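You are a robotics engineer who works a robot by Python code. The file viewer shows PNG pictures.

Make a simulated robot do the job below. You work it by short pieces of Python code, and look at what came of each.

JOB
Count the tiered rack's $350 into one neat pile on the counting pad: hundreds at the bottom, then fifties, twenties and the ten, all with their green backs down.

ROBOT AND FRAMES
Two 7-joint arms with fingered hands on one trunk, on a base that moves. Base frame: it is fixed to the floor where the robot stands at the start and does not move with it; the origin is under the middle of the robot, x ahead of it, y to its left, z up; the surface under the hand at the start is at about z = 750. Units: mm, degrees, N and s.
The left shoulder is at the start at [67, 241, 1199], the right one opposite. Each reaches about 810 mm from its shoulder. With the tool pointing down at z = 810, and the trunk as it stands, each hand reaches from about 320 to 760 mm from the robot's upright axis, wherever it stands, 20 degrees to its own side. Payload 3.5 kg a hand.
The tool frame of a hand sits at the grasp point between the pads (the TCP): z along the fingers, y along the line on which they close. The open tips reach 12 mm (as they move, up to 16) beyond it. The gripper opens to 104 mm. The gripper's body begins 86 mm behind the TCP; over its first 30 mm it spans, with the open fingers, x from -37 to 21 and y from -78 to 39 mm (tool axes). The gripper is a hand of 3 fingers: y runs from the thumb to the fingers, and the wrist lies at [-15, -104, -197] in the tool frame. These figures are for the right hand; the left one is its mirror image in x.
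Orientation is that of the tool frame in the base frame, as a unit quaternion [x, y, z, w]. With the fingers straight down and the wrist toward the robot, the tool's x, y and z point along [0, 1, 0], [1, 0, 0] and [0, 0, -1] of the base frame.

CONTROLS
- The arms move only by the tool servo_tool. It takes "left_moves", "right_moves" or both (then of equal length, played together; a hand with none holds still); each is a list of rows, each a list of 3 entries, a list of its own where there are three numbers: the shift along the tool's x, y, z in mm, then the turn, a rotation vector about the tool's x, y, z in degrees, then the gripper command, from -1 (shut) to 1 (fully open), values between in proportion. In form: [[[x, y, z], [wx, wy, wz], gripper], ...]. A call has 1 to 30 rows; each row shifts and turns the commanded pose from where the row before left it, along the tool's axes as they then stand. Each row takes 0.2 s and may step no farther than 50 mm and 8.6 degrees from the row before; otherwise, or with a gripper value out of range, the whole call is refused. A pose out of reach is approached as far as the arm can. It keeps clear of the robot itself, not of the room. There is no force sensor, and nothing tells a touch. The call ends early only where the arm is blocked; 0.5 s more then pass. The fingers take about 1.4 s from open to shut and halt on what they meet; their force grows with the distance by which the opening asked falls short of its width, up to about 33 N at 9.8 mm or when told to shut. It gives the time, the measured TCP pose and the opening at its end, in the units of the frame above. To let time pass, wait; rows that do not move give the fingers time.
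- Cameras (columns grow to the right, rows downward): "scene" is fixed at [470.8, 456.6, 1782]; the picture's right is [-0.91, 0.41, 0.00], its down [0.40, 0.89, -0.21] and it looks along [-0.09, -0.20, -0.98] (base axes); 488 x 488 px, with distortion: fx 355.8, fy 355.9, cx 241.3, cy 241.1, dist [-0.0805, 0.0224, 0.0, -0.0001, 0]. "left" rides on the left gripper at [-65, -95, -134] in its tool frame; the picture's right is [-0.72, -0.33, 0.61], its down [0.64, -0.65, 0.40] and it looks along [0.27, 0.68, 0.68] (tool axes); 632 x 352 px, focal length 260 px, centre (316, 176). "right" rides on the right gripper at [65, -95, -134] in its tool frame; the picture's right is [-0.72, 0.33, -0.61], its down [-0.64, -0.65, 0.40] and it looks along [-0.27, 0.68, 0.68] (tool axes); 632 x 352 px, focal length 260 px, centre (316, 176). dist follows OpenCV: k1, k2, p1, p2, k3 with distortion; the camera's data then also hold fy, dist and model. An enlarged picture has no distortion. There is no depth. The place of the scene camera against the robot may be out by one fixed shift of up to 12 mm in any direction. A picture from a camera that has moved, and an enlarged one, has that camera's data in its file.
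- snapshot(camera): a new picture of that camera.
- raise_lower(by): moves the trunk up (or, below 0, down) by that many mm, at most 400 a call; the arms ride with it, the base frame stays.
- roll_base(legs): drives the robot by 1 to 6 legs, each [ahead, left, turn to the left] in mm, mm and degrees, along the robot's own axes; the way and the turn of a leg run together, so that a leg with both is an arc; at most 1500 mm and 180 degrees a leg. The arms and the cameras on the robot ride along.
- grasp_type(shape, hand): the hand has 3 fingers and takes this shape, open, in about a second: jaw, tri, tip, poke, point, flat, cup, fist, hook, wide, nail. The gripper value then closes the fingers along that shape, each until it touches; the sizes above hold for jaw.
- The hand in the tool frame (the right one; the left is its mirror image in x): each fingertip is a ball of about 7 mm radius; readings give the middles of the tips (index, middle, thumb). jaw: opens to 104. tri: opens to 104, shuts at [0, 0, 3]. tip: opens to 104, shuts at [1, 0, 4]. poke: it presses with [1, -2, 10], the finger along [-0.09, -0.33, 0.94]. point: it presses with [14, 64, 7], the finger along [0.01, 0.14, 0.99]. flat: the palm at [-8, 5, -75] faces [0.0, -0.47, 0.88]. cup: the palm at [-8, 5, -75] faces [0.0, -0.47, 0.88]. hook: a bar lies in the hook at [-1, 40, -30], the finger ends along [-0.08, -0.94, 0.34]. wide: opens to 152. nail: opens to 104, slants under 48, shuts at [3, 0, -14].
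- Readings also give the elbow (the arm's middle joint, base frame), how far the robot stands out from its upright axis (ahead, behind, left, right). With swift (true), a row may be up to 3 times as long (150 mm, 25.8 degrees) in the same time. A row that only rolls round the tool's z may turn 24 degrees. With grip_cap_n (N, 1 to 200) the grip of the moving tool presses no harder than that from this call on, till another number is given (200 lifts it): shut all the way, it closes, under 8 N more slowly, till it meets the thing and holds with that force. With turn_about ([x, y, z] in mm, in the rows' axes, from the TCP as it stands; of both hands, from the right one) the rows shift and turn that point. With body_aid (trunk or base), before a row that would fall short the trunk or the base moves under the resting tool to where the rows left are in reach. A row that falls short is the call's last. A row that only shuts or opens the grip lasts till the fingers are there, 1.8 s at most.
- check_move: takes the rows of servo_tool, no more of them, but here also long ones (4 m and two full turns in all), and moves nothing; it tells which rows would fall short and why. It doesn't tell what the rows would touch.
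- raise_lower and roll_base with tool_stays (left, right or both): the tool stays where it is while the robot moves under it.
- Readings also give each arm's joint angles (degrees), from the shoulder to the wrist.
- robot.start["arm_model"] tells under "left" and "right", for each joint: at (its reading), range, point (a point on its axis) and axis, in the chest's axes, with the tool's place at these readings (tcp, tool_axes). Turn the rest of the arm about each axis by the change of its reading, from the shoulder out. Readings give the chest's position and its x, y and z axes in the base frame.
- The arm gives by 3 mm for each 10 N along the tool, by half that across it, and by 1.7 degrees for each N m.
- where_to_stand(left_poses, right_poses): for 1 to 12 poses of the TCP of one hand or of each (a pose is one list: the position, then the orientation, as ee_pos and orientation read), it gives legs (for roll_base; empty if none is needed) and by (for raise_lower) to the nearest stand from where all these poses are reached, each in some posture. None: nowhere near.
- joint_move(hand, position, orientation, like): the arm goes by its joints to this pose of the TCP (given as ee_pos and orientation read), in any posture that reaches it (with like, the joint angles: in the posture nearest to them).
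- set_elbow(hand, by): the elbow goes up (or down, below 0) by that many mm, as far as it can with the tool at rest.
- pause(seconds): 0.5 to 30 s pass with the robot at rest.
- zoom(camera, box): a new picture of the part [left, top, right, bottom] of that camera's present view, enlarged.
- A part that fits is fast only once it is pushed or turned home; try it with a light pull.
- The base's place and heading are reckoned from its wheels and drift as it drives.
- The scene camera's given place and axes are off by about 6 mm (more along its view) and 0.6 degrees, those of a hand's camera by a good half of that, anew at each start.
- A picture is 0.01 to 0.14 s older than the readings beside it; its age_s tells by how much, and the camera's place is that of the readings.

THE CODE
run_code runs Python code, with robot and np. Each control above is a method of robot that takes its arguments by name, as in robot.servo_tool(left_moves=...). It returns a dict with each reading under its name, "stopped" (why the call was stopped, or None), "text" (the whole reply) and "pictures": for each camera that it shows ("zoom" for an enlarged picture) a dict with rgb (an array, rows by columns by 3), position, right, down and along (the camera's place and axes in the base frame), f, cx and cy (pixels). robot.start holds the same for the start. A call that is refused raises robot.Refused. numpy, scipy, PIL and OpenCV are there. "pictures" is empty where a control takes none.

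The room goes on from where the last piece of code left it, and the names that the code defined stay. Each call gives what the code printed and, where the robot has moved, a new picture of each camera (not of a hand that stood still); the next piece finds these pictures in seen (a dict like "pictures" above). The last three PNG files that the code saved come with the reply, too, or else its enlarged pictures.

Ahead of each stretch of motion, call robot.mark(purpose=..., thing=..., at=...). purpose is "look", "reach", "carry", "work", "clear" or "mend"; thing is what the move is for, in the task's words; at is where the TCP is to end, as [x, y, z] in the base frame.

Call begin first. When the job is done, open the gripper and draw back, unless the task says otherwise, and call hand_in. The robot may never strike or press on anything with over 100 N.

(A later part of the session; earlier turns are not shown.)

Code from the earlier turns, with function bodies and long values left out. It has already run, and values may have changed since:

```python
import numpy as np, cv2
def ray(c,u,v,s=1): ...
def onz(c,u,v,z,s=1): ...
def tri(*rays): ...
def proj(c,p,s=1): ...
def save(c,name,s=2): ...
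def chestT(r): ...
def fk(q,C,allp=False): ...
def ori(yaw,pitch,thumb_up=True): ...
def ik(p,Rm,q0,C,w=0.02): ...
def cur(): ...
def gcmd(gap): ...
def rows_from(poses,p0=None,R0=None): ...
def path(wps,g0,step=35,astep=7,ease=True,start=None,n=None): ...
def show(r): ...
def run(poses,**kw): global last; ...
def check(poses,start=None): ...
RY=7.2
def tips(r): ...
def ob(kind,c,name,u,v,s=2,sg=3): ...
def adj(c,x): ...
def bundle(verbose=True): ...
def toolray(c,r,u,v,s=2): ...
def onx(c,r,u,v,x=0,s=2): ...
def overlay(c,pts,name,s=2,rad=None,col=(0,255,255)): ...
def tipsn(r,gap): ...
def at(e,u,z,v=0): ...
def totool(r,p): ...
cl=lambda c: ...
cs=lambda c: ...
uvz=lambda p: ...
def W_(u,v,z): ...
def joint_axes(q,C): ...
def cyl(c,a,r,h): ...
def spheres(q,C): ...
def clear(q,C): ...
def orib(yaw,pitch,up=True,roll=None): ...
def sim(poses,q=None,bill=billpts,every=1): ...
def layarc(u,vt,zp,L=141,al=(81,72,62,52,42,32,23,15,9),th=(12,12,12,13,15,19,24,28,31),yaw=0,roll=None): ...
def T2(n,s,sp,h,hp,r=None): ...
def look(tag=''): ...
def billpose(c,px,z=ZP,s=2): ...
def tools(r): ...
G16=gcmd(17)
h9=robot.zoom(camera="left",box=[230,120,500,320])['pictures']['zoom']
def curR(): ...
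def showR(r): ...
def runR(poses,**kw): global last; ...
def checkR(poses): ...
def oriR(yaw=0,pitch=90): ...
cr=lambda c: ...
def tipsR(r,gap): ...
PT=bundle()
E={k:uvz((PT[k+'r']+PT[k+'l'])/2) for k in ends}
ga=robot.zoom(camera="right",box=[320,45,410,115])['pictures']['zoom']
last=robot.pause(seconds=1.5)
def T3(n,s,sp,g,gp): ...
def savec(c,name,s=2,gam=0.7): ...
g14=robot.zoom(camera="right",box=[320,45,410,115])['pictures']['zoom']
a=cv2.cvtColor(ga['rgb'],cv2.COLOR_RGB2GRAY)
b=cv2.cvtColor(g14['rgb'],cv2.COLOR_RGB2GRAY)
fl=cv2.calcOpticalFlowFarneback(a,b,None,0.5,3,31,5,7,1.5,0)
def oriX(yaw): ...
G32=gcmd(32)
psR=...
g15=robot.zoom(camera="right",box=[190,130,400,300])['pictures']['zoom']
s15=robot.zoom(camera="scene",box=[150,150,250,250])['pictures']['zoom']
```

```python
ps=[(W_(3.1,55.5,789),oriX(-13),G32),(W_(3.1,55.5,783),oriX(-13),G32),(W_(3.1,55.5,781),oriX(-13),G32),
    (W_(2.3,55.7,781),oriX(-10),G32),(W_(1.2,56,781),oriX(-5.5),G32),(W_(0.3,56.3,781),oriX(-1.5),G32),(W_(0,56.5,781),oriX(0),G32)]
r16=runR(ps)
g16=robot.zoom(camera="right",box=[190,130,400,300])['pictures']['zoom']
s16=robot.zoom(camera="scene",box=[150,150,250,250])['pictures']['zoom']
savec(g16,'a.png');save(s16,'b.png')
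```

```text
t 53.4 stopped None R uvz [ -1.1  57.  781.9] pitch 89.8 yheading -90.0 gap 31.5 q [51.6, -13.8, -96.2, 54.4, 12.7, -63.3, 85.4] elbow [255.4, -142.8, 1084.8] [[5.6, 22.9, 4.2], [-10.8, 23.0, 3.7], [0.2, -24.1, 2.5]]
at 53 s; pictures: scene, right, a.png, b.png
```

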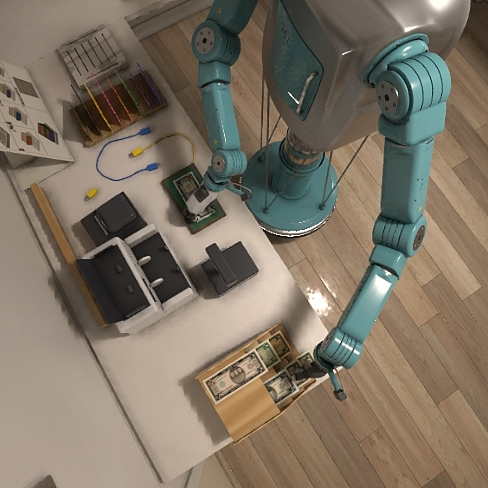

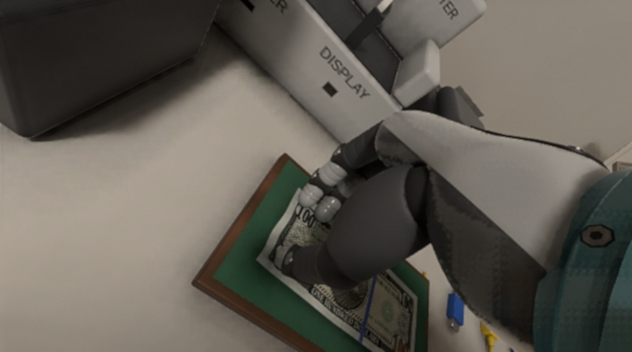

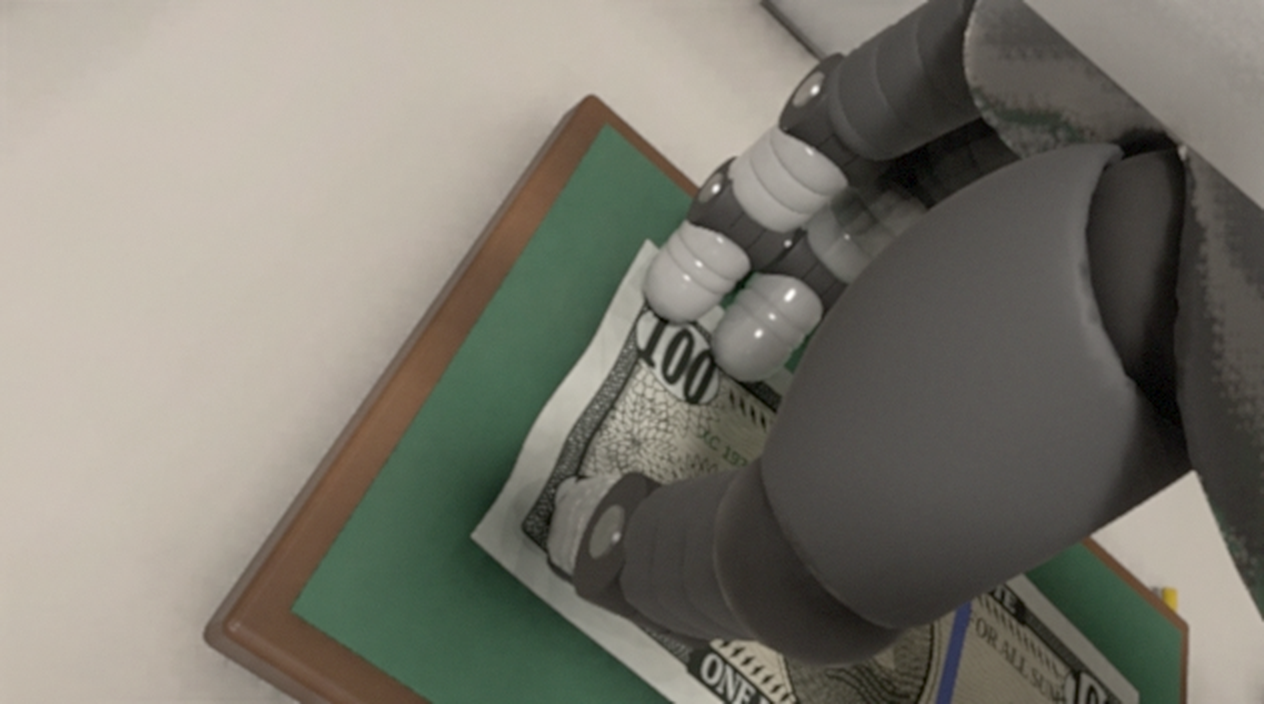

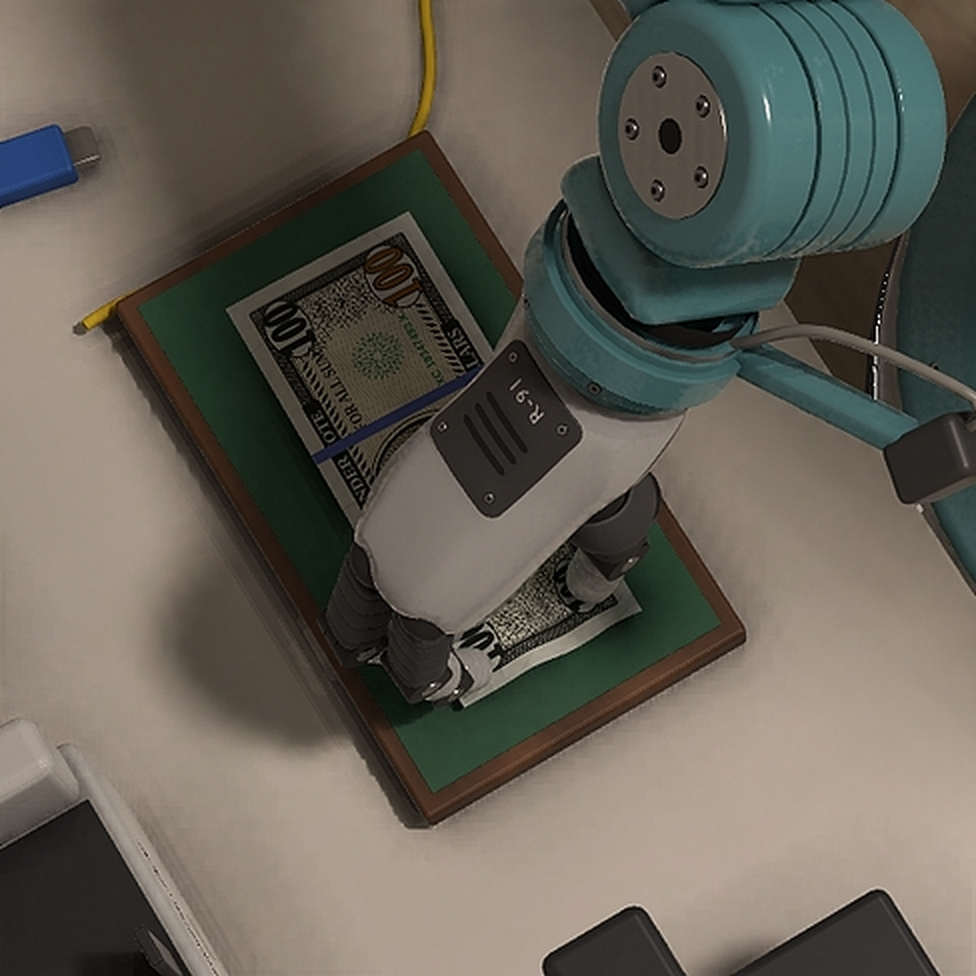

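```python
def rel_rows(dzs,g): return [[[0,0,float(-d)],[0,0,0],g] for d in dzs]
last=robot.servo_tool(right_moves=rel_rows([-2,-1.4,0,0],G32));showR(last)
g17=robot.zoom(camera="right",box=[190,130,400,300])['pictures']['zoom']
last=robot.servo_tool(right_moves=rel_rows([2,3,5,8,10],G32));showR(last);r18=last
g18=robot.zoom(camera="right",box=[190,130,400,300])['pictures']['zoom']
s18=robot.zoom(camera="scene",box=[150,150,250,250])['pictures']['zoom']
savec(g17,'a.png');savec(g18,'b.png');save(s18,'c.png')
```

```text
t 54.2 stopped None R uvz [ -0.5  58.3 779.6] pitch 89.9 yheading -90.0 gap 31.5 q [51.4, -14.0, -96.2, 53.7, 12.5, -62.8, 85.4] elbow [253.6, -138.9, 1084.6] [[5.6, 22.9, 4.2], [-10.8, 23.0, 3.7], [0.2, -24.1, 2.5]]
t 55.6 stopped None R uvz [ -0.1  58.2 806.1] pitch 89.9 yheading -90.0 gap 31.5 q [53.3, -11.8, -94.4, 60.9, 13.6, -68.0, 84.4] elbow [261.1, -151.6, 1089.0] [[5.6, 22.9, 4.2], [-10.8, 23.0, 3.7], [0.2, -24.1, 2.5]]
at 56 s; pictures: scene, right, a.png, b.png, c.png
```

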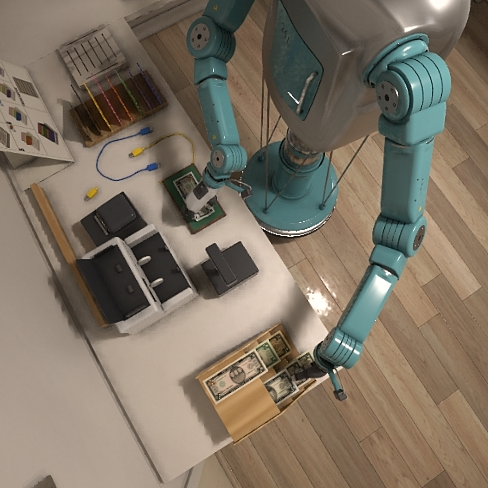

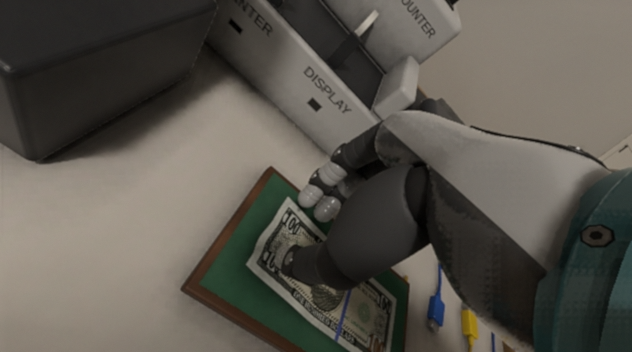

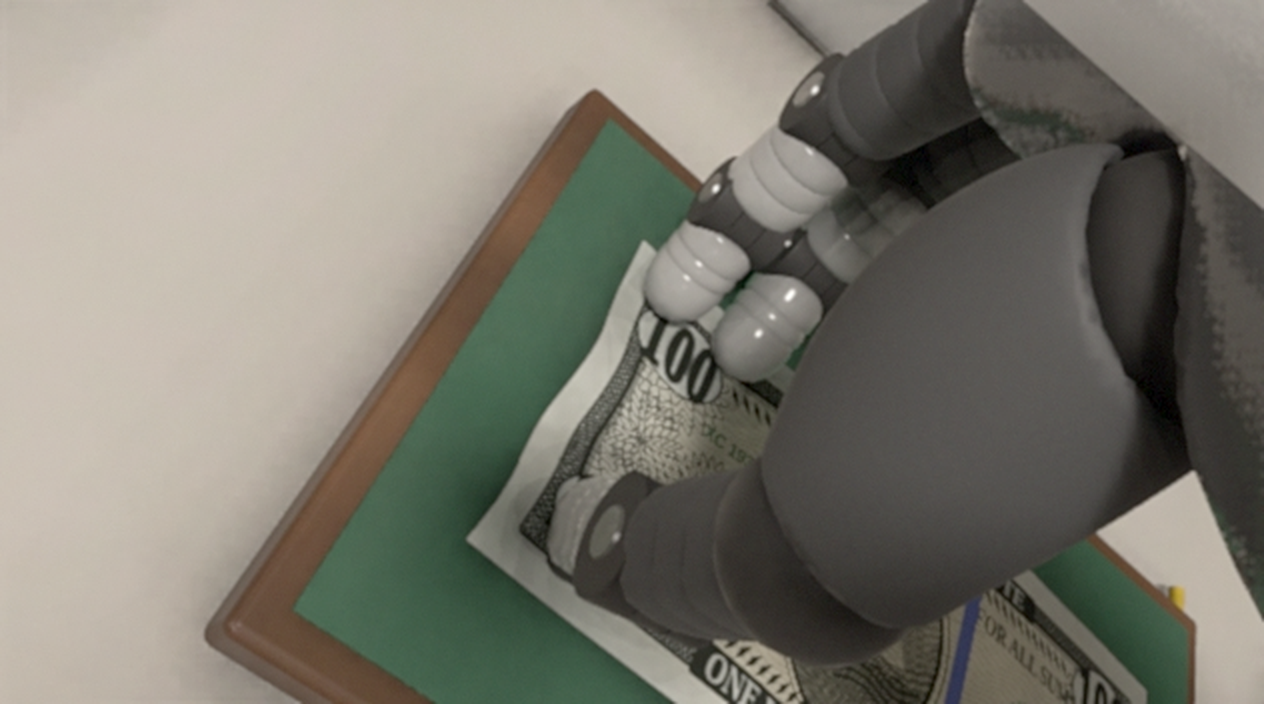

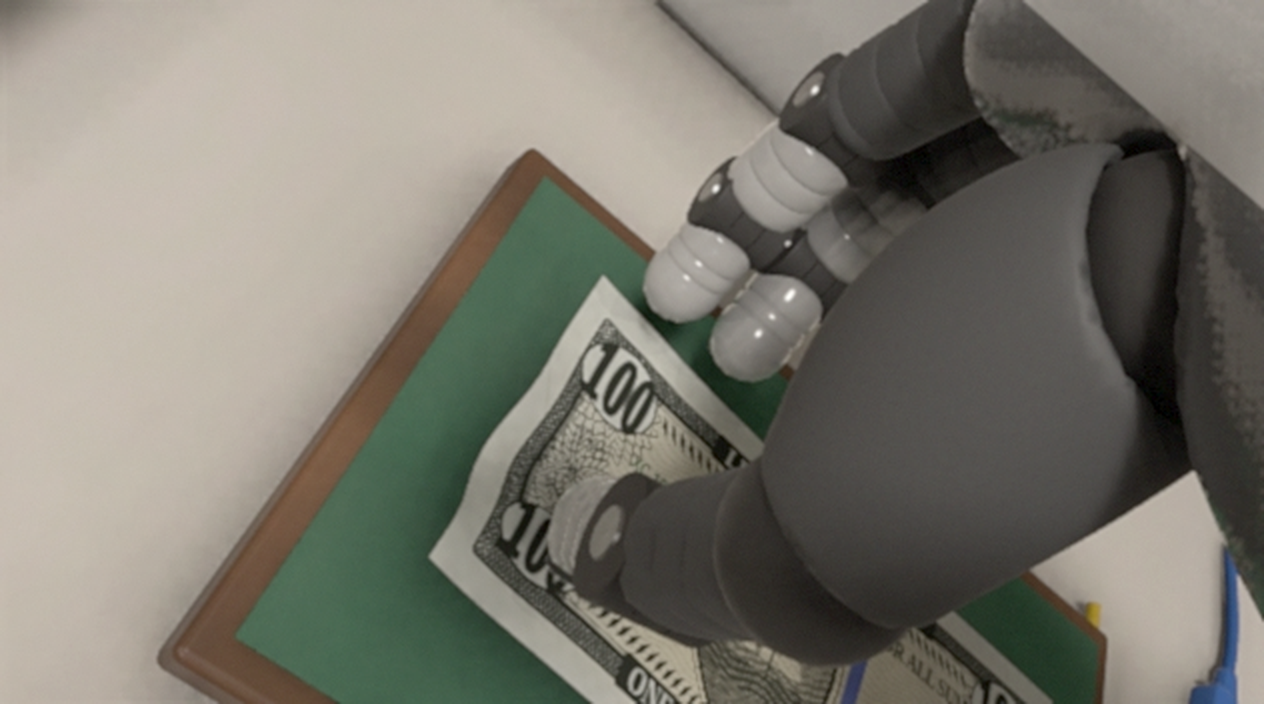

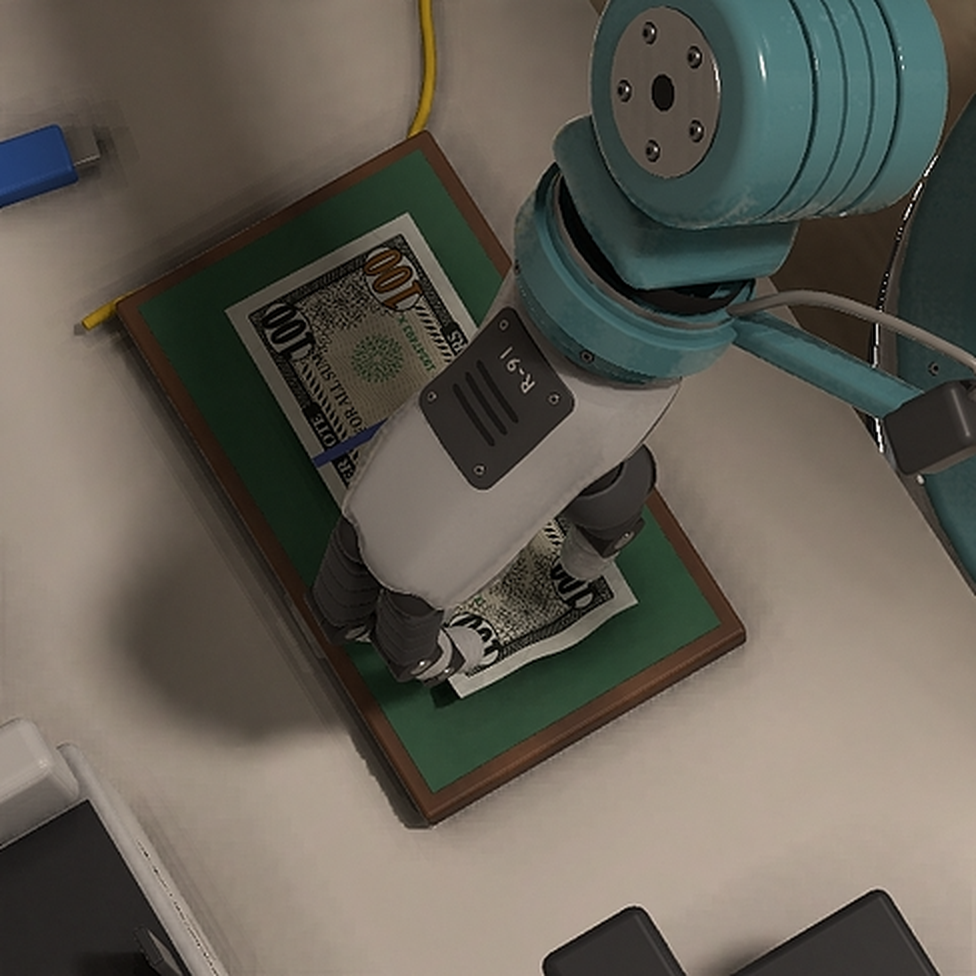

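```python
T3('back',s18,(461,698),g18,(603,277));T3('front',s18,(638,603),g18,(430,557));T3('valley',s18,(568,648),g18,(481,452))
T3('feltFL',s18,(721,624),g18,(235,636));T3('feltBL',s18,(434,793),g18,(546,177))
print('pressed');T3('back',s16,(463,707),g16,(648,238));T3('front',s16,(641,611),g16,(471,536))
print([uvz(onz(cs(s18),u,v,766.5,2)) for u,v in [(225,311),(410,212)]])
```

```text
back [ 30.7  69.7 780. ] [0.7, 0.7]
front [-31.1  71.4 777.8] [0.7, 0.7]
valley [ -6.3  69.2 766.2] [0.6, 0.6]
feltFL [-51.   86.7 763.1] [0.5, 0.5]
feltBL [ 52.6  87.1 765.7] [0.8, 0.8]
pressed
back [ 31.3  70.4 770.9] [0.1, 0.1]
front [-31.6  71.5 767.2] [0.2, 0.2]
[array([ 29.6, -83.5, 766.5]), array([-37.3, -81.8, 766.5])]
at 56 s; pictures: none, as the robot has not moved
```

```python
def camR(p,Rm):
    return dict(position=p+Rm.apply([65,-95,-134]),right=Rm.apply([-0.72,0.33,-0.61]),down=Rm.apply([-0.64,-0.65,0.40]),along=Rm.apply([-0.27,0.68,0.68]),f=260,cx=316,cy=176)
for yaw in (0,20,40,60):
  for p in [(0,-190,850),(30,-180,850)]:
    c=camR(W_(*p),oriX(yaw));print(yaw,p,uvz(c['position']),[proj(c,W_(u,v,766)).round().tolist() for u,v in [(-33,-84),(33,-84),(33,72),(-33,72)]])
```

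```text
0 (0, -190, 850) [ -95. -125.  984.] [[110.0, 206.0], [177.0, 150.0], [-16.0, 2.0], [-166.0, 26.0]]
0 (30, -180, 850) [ -65. -115.  984.] [[83.0, 251.0], [161.0, 181.0], [-56.0, 24.0], [-243.0, 60.0]]
20 (0, -190, 850) [-111.5 -161.4  984. ] [[147.0, 167.0], [217.0, 142.0], [124.0, 7.0], [30.0, 0.0]]
20 (30, -180, 850) [ -81.5 -151.4  984. ] [[111.0, 194.0], [195.0, 161.0], [93.0, 14.0], [-21.0, 8.0]]
40 (0, -190, 850) [-114.6 -201.3  984. ] [[188.0, 146.0], [253.0, 146.0], [216.0, 32.0], [154.0, 13.0]]
40 (30, -180, 850) [ -84.6 -191.3  984. ] [[151.0, 158.0], [229.0, 155.0], [192.0, 31.0], [119.0, 10.0]]
60 (0, -190, 850) [-103.8 -239.8  984. ] [[227.0, 142.0], [284.0, 159.0], [282.0, 65.0], [237.0, 41.0]]
60 (30, -180, 850) [ -73.8 -229.8  984. ] [[194.0, 141.0], [260.0, 160.0], [263.0, 60.0], [212.0, 33.0]]
at 56 s; pictures: none, as the robot has not moved
```

```python
robot.mark(purpose="clear",thing="hundred on the pad",at=[float(x) for x in W_(20,-190,850)])
runR(path([(W_(5,-20,835),oriX(12),G32),(W_(20,-190,850),oriX(40),G32)],G32,step=45,start=curR()))
print(uvz(cur()[0]))
e=E['B3'];Rp=orib(RY,37)
robot.mark(purpose="reach",thing="hundred on the third tier",at=[float(x) for x in W_(e[0]+9,e[1],e[2]+2)])
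def pick_rows(e,Rp,dz,du=9,rise=6,g=G16):
    f=lambda a,z,gg:(W_(e[0]+a,e[1],e[2]+z),Rp,gg)
    return [f(-9,dz+0.5,g),f(2,dz,g),f(du,dz,g),f(du,dz+rise*0.4,gcmd(10)),f(du,dz+rise,gcmd(3)),f(du,dz+rise,-1)]
r19=run(pick_rows(e,Rp,2),grip_cap_n=5)
h19=robot.zoom(camera="left",box=[250,150,520,340])['pictures']['zoom'];save(h19,'a.png')
s19=robot.zoom(camera="scene",box=[245,335,335,425])['pictures']['zoom'];save(s19,'b.png')
g19=robot.zoom(camera="right",box=[100,0,300,180])['pictures']['zoom'];savec(g19,'c.png')
```

```text
t 57.4 stopped None R uvz [  21.1 -191.   849.2] pitch 89.8 yheading -50.0 gap 31.5 q [74.0, 36.3, -106.2, 90.2, 53.6, -27.6, 26.9] elbow [288.8, -396.7, 1180.2] [[5.6, 22.9, 4.2], [-10.8, 23.0, 3.7], [0.2, -24.1, 2.5]]
[ 21.6 584.5 826.4]
t 59.4 stopped None pos [418.1 658.7 827.3] pitch 36.9 yaw 7.5 xz -12.2 gap 0.0
 q [10.9, 39.8, 21.3, 63.0, 32.2, -68.2, 144.0] elbow [101.6, 442.9, 1059.2] tips [[-6.2, 6.9, 4.4], [11.3, 4.7, 4.1], [-0.5, -7.2, 4.1]] chest [26.8, 0.2, 1282.0]
at 60 s; pictures: scene, right, left, a.png, b.png, c.png
```

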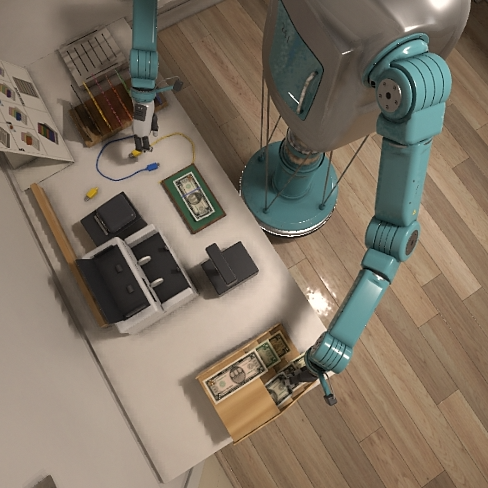

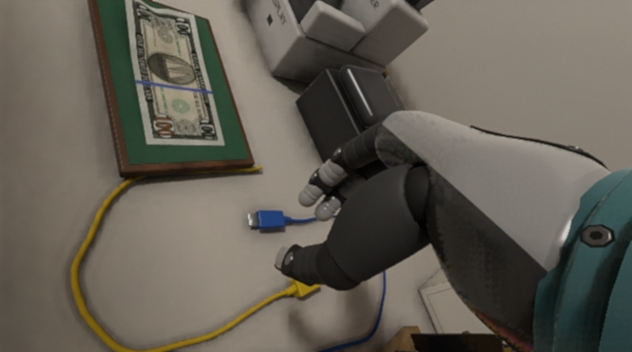

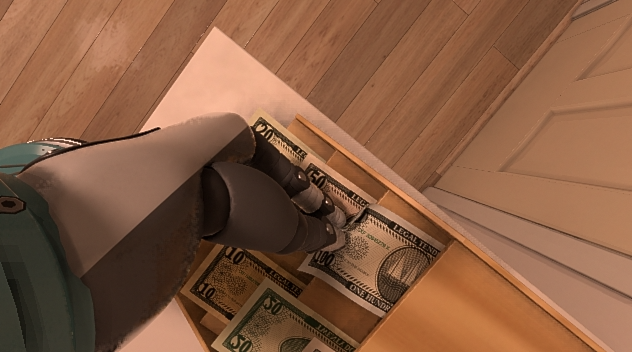

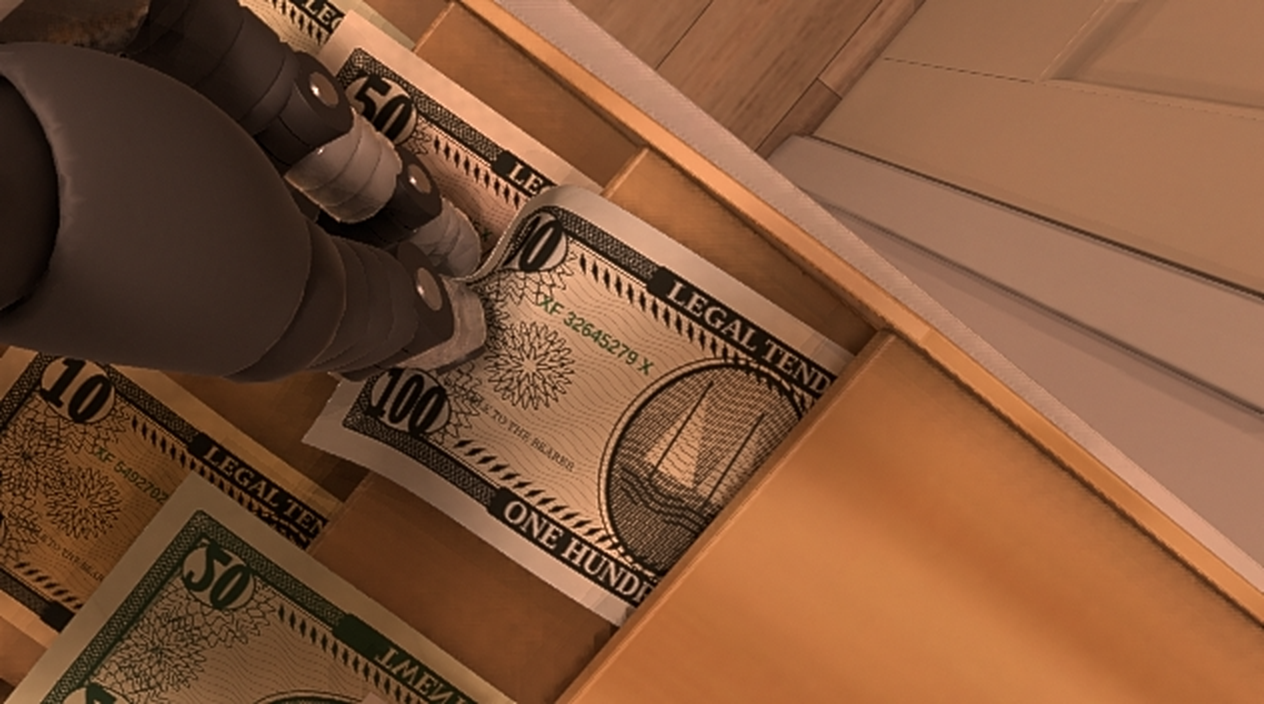

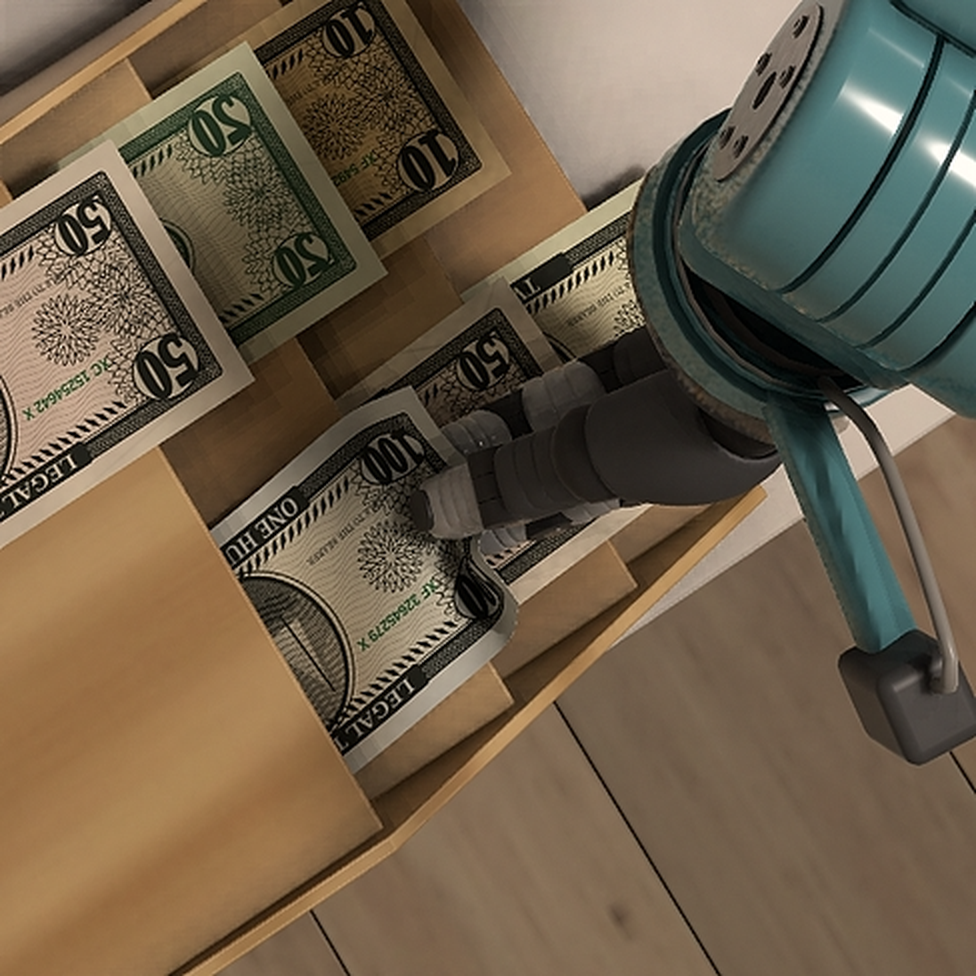

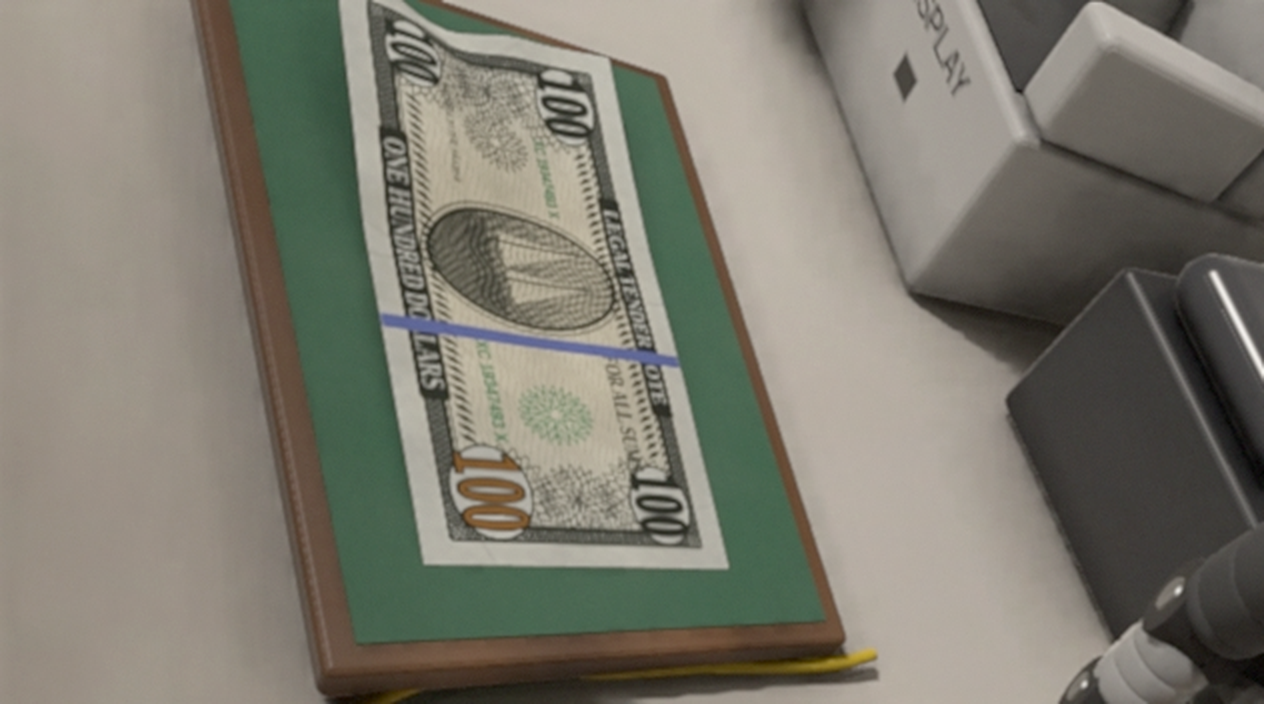

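```python
h19b=robot.zoom(camera="left",box=[285,180,405,285])['pictures']['zoom'];savec(h19b,'a.png')
s19b=robot.zoom(camera="scene",box=[268,360,308,400])['pictures']['zoom'];savec(s19b,'b.png')
T2('right corner',s19,(415,388),h19,(303,440),r19)
T2('rosette',s19,(390,555),h19,(531,364),r19)
print('rosette before',uvz(onz(cl(h9),672,520,821.5,2)))
T2('left bend',s19,(516,615),h19,(560,186),r19)
print(uvz(cur()[0]),[uvz(t) for t in tips(r19)])
```

```text
right corner [ 45.3 550.8 839.5] [0.4, 0.4] on765 [ 43.6 564.2 765. ] [ 65.7 518.6 765. ] [ 27.5 -17.   -8.1]
rosette [ 72.  582.2 828.5] [0.1, 0.1] on765 [ 71.9 595.4 765. ] [ 99.  568.9 765. ] [ -4.7 -15.9  20. ]
rosette before [ 69.2 581.4 821.5]
left bend [ 53.9 610.3 830.8] [1.0, 1.0] on765 [ 52. 625. 765.] [ 75.8 608.6 765. ] [-29.5   0.2   4.3]
[ 46.  581.8 827.3] [array([ 46.5, 589.6, 820.6]), array([ 44.9, 572.1, 818.8]), array([ 53.6, 580.4, 830.5])]
at 60 s; pictures: a.png, b.png
```

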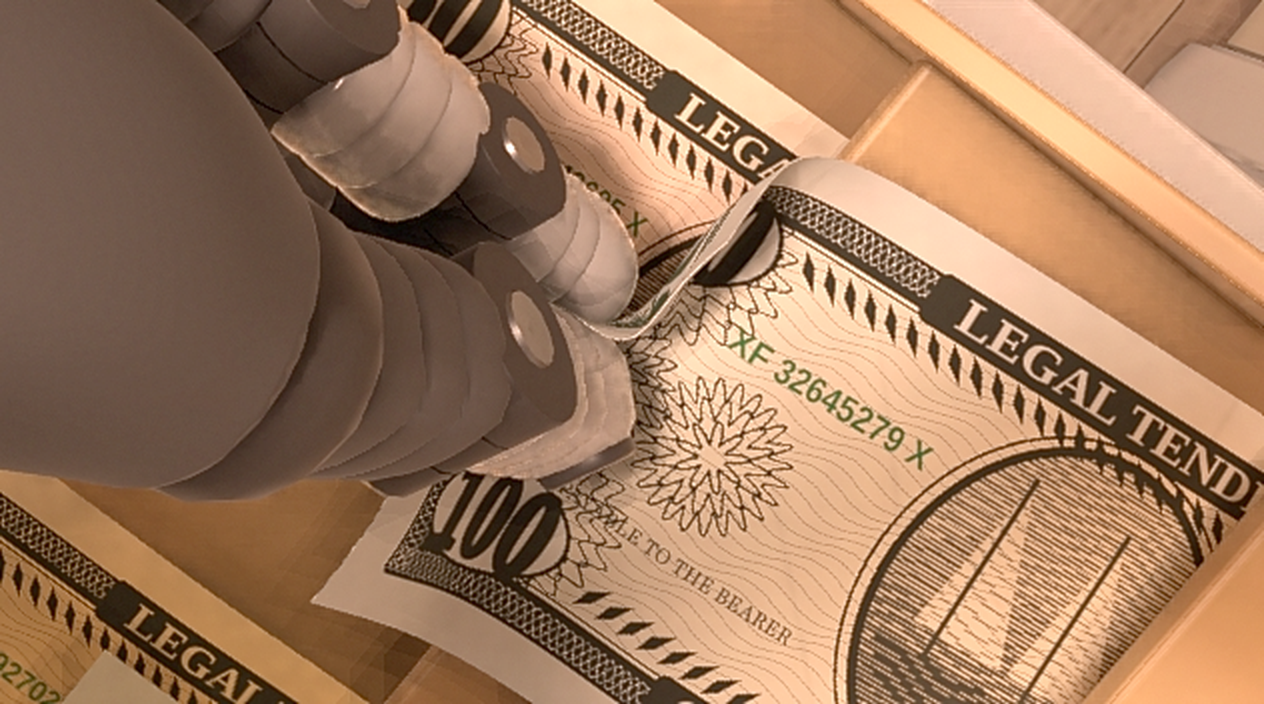

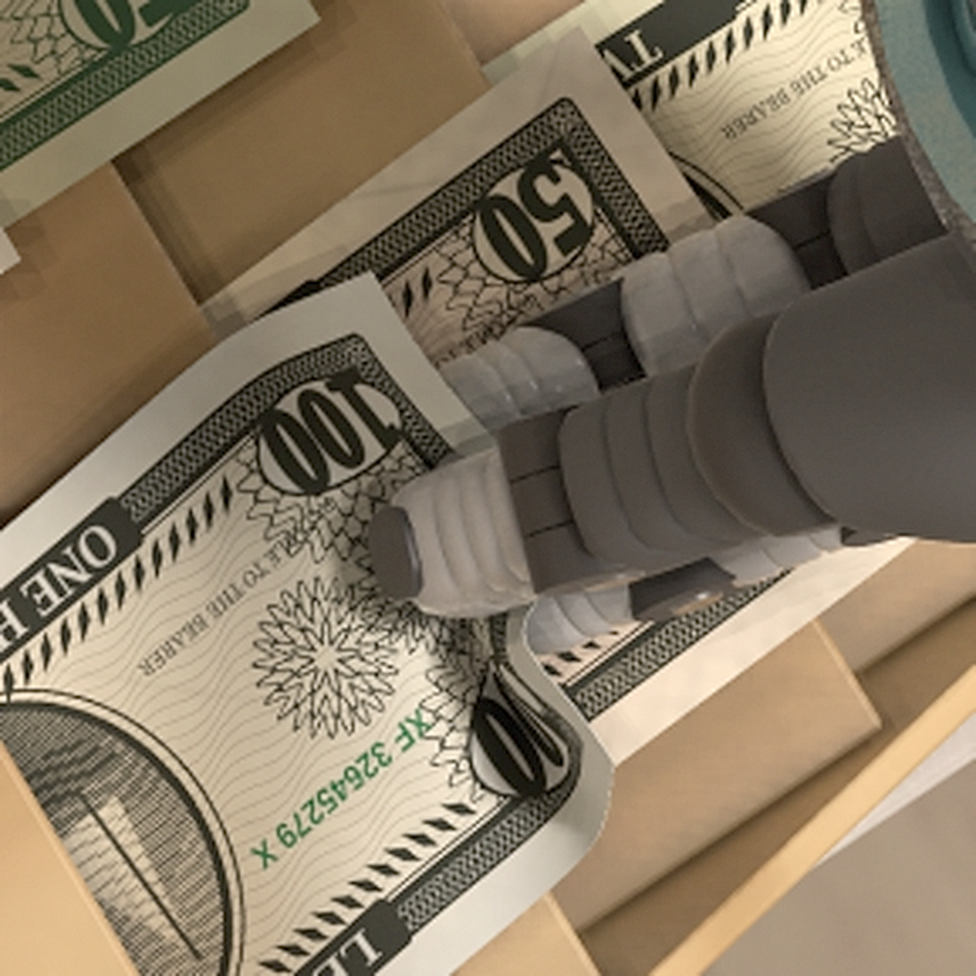

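```python
def edge_match(h,hps,s,poly,r):
    poly=np.array(poly,float);dense=np.concatenate([np.linspace(poly[i],poly[i+1],30) for i in range(len(poly)-1)])
    for hp in hps:
        res=[tri(ray(cl(h),*hp,2),ray(cs(s),*q,2)) for q in dense]
        errs=[np.linalg.norm(np.cross(p-ray(cl(h),*hp,2)[0],ray(cl(h),*hp,2)[1])) for p,_ in res];i=int(np.argmin(errs))
        print(hp,dense[i].round(),uvz(res[i][0]),round(errs[i],2),totool(r,res[i][0]))
edge_match(h19b,[(590,325),(630,340),(665,300),(700,245),(745,195),(790,162)],s19b,[(535,600),(524,625),(535,660),(570,705),(600,740),(613,775),(608,820),(580,865)],r19)
T2('right corner',s19b,(371,271),h19b,(312,601),r19)
T2('frame right',s19b,(360,335),h19b,(385,571),r19)
```

```text
(590, 325) [534. 602.] [ 49.8 587.4 839.7] 0.01 [ -8.6 -10.2  -4.4]
(630, 340) [527. 636.] [ 52.4 589.1 843.2] 0.02 [-11.4 -14.   -4.4]
(665, 300) [548. 677.] [ 52.8 593.9 842.6] 0.01 [-16.  -12.6  -3.8]
(700, 245) [587. 724.] [ 51.9 599.9 843.2] 0.02 [-21.7 -10.9  -4.8]
(745, 195) [613. 777.] [ 52.4 605.9 842.6] 0.02 [-27.5  -9.2  -4. ]
(790, 162) [607. 822.] [ 55.4 610.5 837.8] 0.0 [-31.3  -6.    1.3]
right corner [ 46.2 550.  838.2] [0.0, 0.0] on765 [ 44.2 562.9 765. ] [ 67.  518.6 765. ] [ 28.3 -16.8  -6.6]
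frame right [ 50.7 555.4 835.3] [0.0, 0.0] on765 [ 49.2 568.2 765. ] [ 72.4 528.1 765. ] [ 23.  -15.8  -1.2]
at 60 s; pictures: none, as the robot has not moved
```

```python
T2('A3l',s19,(386,272),h19,(192,472),r19);print(uvz(PT['A3l']))
T2('shelf4 corner',s19,(383,830),h19,(890,332),r19)
T2('nail',s19b,(392,550),h19b,(590,463),r19)
im=s19b;overlay(cs(s19b),list(tips(r19)),'a.png',rad=7);overlay(cl(h19b),list(tips(r19)),'b.png',rad=7)
```

```text
A3l [ 36.4 526.8 824.5] [0.1, 0.1] on765 [ 34.1 535.7 765. ] [ 48.6 495.1 765. ] [55.1 -6.6 -6.3]
[ 36.  527.6 821.4]
shelf4 corner [106.5 626.9 849.2] [1.3, 1.3] on765 [109.9 650.1 765. ] [166.5 630.8 765. ] [-57.5 -40.3  35.3]
nail [ 59.9 575.8 835. ] [0.1, 0.1] on765 [ 59. 590. 765.] [ 85.4 557.6 765. ] [  2.  -15.5   6.4]
at 60 s; pictures: a.png, b.png
```

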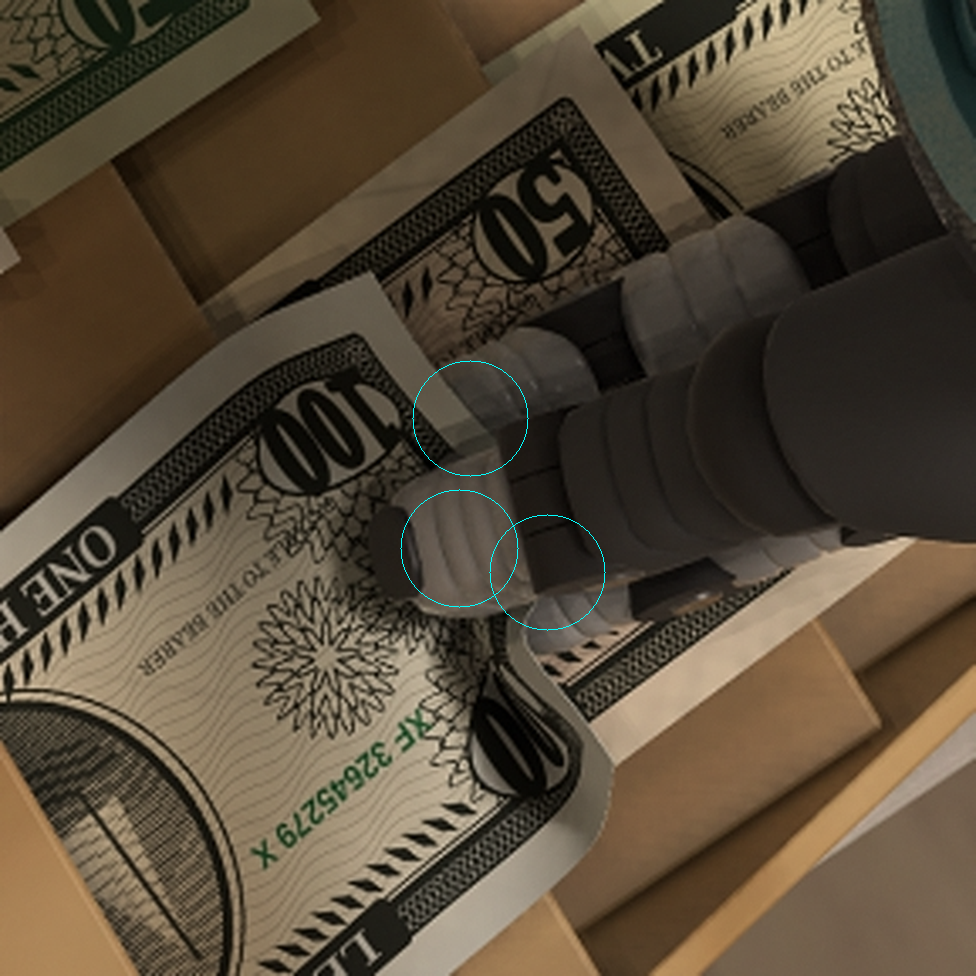

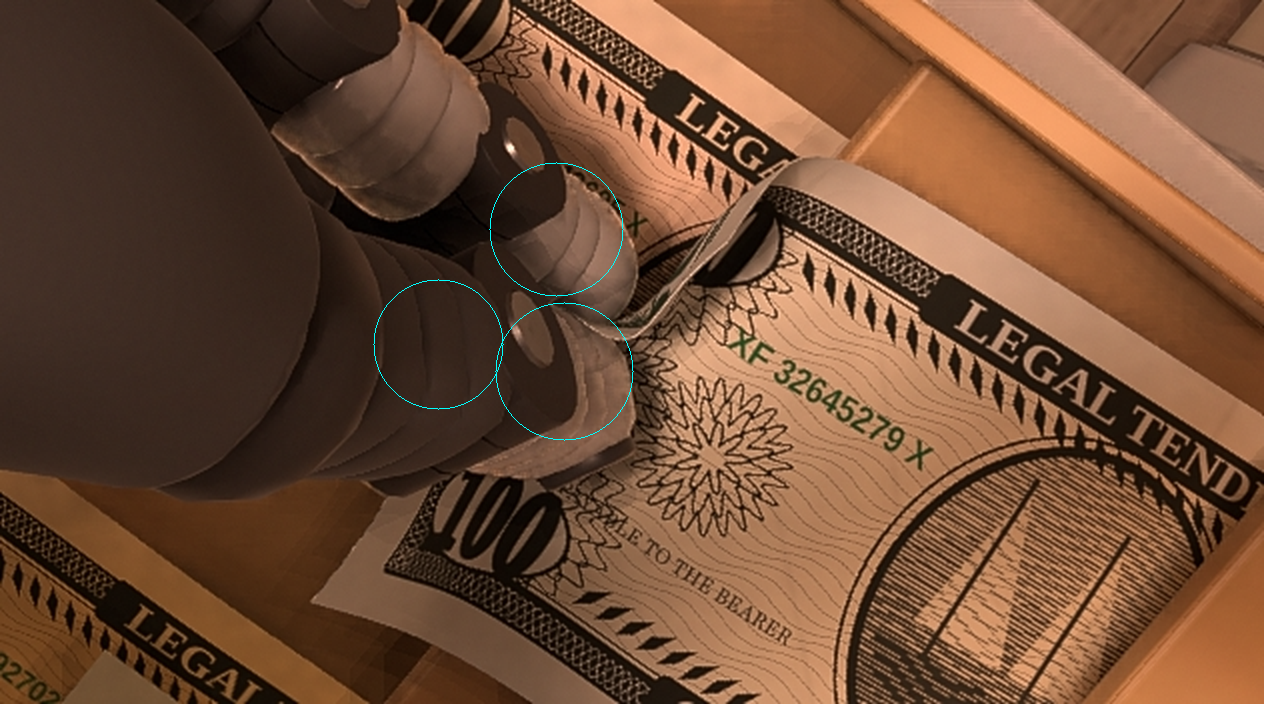

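```python
robot.mark(purpose="carry",thing="hundred from the third tier",at=[float(x) for x in W_(0,62,792)])
ps=path([(W_(e[0]-45,e[1],e[2]+18),orib(RY,35),-1),(W_(e[0]-90,e[1]-2,e[2]+55),orib(RY,30),-1),(W_(e[0]-115,e[1]-15,e[2]+115),orib(RY-4,25),-1)],-1,step=26)
r20=run(ps)
h20=robot.zoom(camera="left",box=[230,120,600,352])['pictures']['zoom'];save(h20,'a.png')
s20=robot.zoom(camera="scene",box=[250,315,370,435])['pictures']['zoom'];save(s20,'b.png')
```

```text
t 62.3 stopped None pos [294.3 630.9 939.2] pitch 25.0 yaw 3.3 xz -13.5 gap 0.0
 q [-25.6, 31.1, 53.3, 105.5, 49.6, -75.4, 140.8] elbow [-59.7, 415.5, 1056.6] tips [[-6.5, 2.7, 4.2], [10.9, 2.4, 3.8], [0.7, -6.4, 4.3]] chest [26.8, 0.3, 1282.0]
at 64 s; pictures: scene, left, a.png, b.png
```

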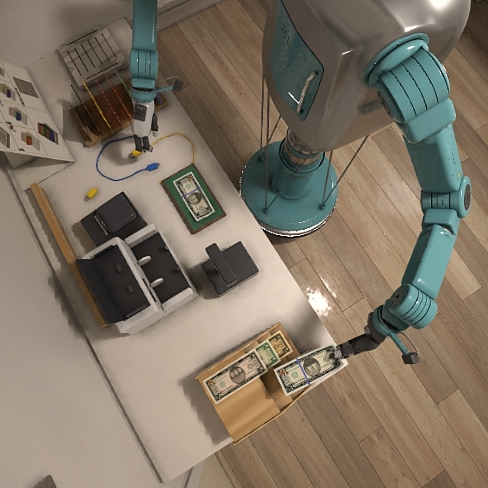

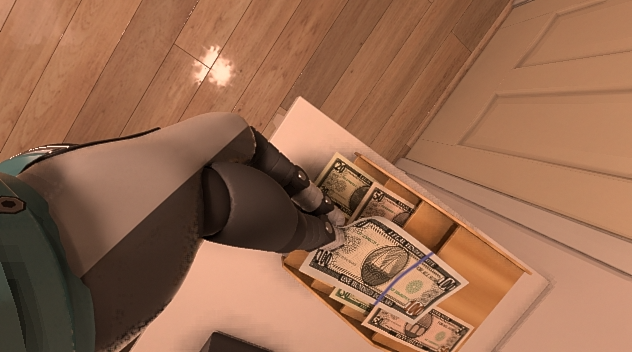

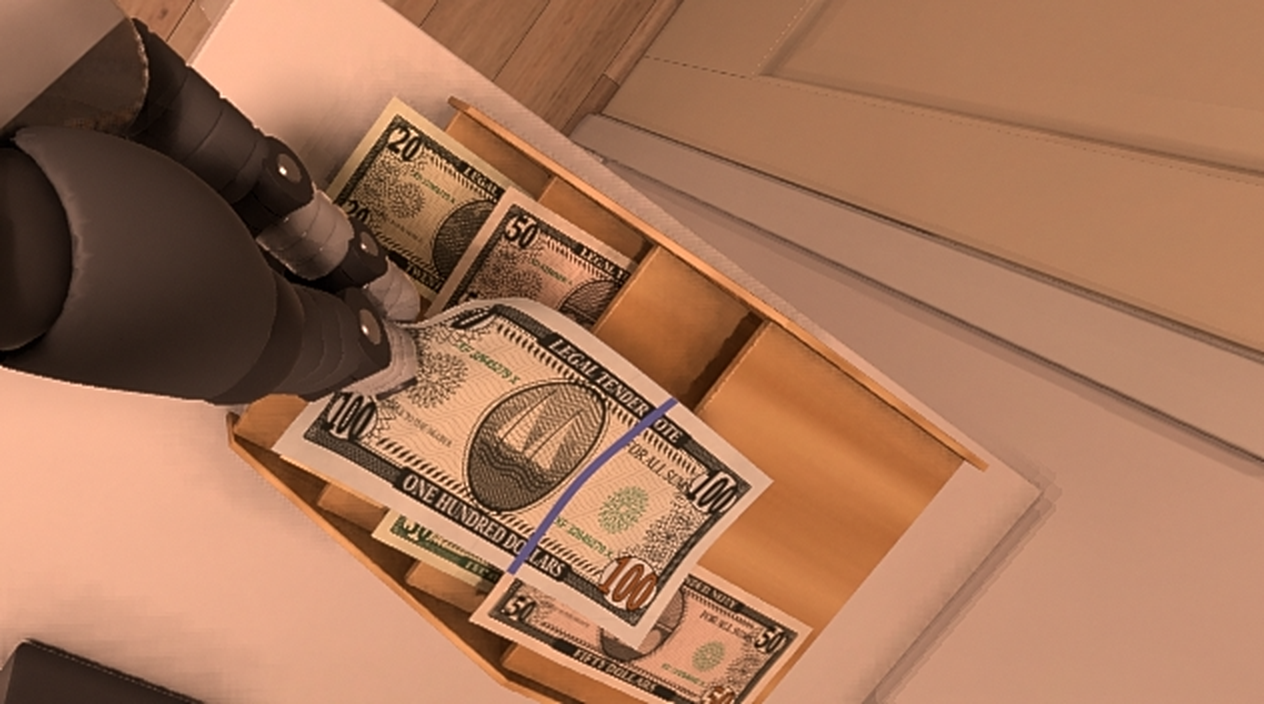

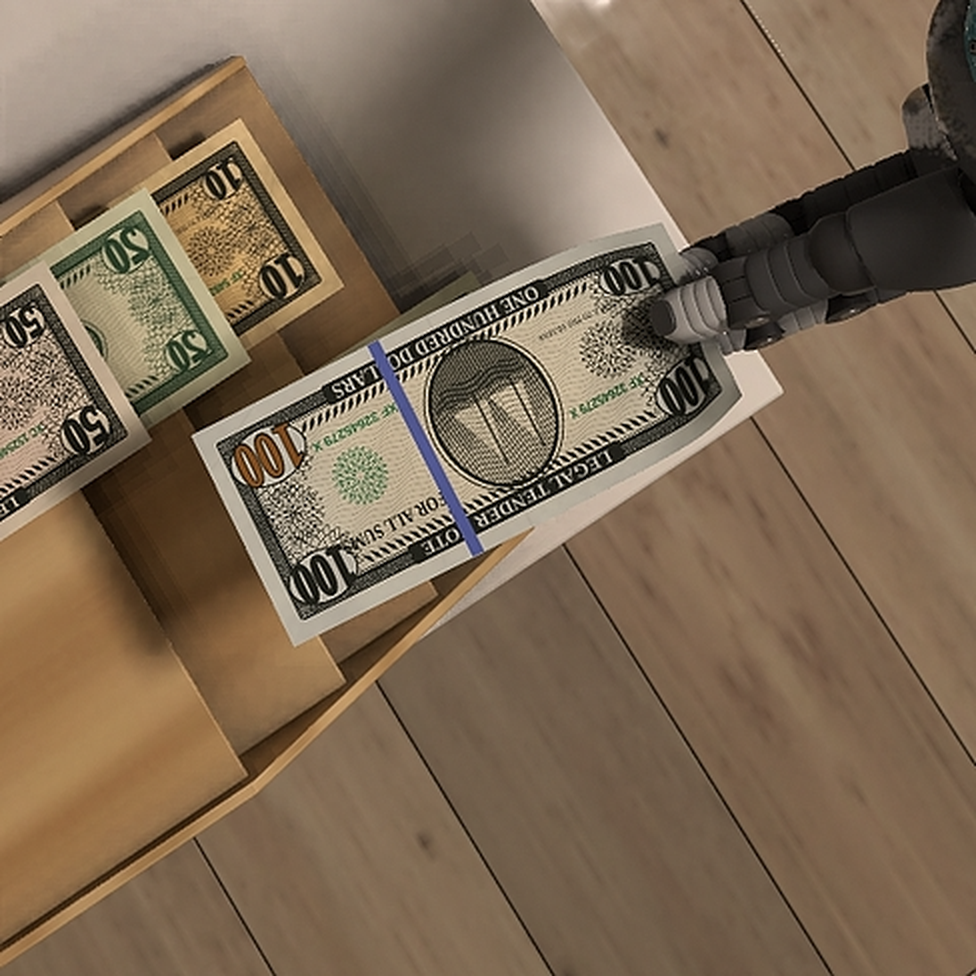

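```python
def tri2(s,sp,h,hp): return tri(ray(cs(s),*sp,2),ray(cl(h),*hp,2))[0]
T2('tip left',s20,(297,646),h20,(773,482),r20);T2('tip right',s20,(192,435),h20,(638,651),r20)
T2('stripe left',s20,(478,556),h20,(674,401),r20);T2('stripe right',s20,(374,342),h20,(513,572),r20)
T2('held right',s20,(664,224),h20,(272,453),r20);T2('held left',s20,(741,397),h20,(470,302),r20);T2('rosette',s20,(610,347),h20,(437,376),r20);T2('green ros',s20,(361,476),h20,(625,511),r20)
print(uvz(cur()[0]))
```

```text
tip left [ 71.7 585.9 918.4] [1.8, 1.8] on765 [ 72.2 623.8 765. ] [269.8 560.5 765. ] [-37.2 -36.5 145.2]
tip right [ 66.  520.  922.4] [1.0, 1.0] on765 [ 65.4 546.  765. ] [269.8 434.2 765. ] [ 25.8 -56.6 142.4]
stripe left [ 12.7 591.5 928.3] [1.4, 1.4] on765 [  2.  632.7 765. ] [178.4 569.4 765. ] [-34.6 -20.5  87.3]
stripe right [  5.6 526.7 926.8] [0.1, 0.1] on765 [ -6.9 553.9 765. ] [162.7 444.2 765. ] [ 29.  -34.9  85.5]
held right [-84.7 539.6 949.9] [1.2, 1.2] on765 [-118.1  575.3  765. ] [  5.1 444.9 765. ] [ 27.1 -16.2  -6.7]
held left [-73.7 589.5 958.6] [0.4, 0.4] on765 [-107.3  638.2  765. ] [ 44.1 557.3 765. ] [-24.7 -13.9  -3.5]
rosette [-53.  564.8 931.3] [0.4, 0.4] on765 [-77.4 599.7 765. ] [ 53.4 517.7 765. ] [ 1.7 -5.2 28.3]
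green ros [ 29.4 556.3 921.9] [1.2, 1.2] on765 [ 22.1 589.  765. ] [198. 504. 765.] [ -2.3 -31.5 107.2]
[-80.3 569.7 939.2]
at 64 s; pictures: none, as the robot has not moved
```

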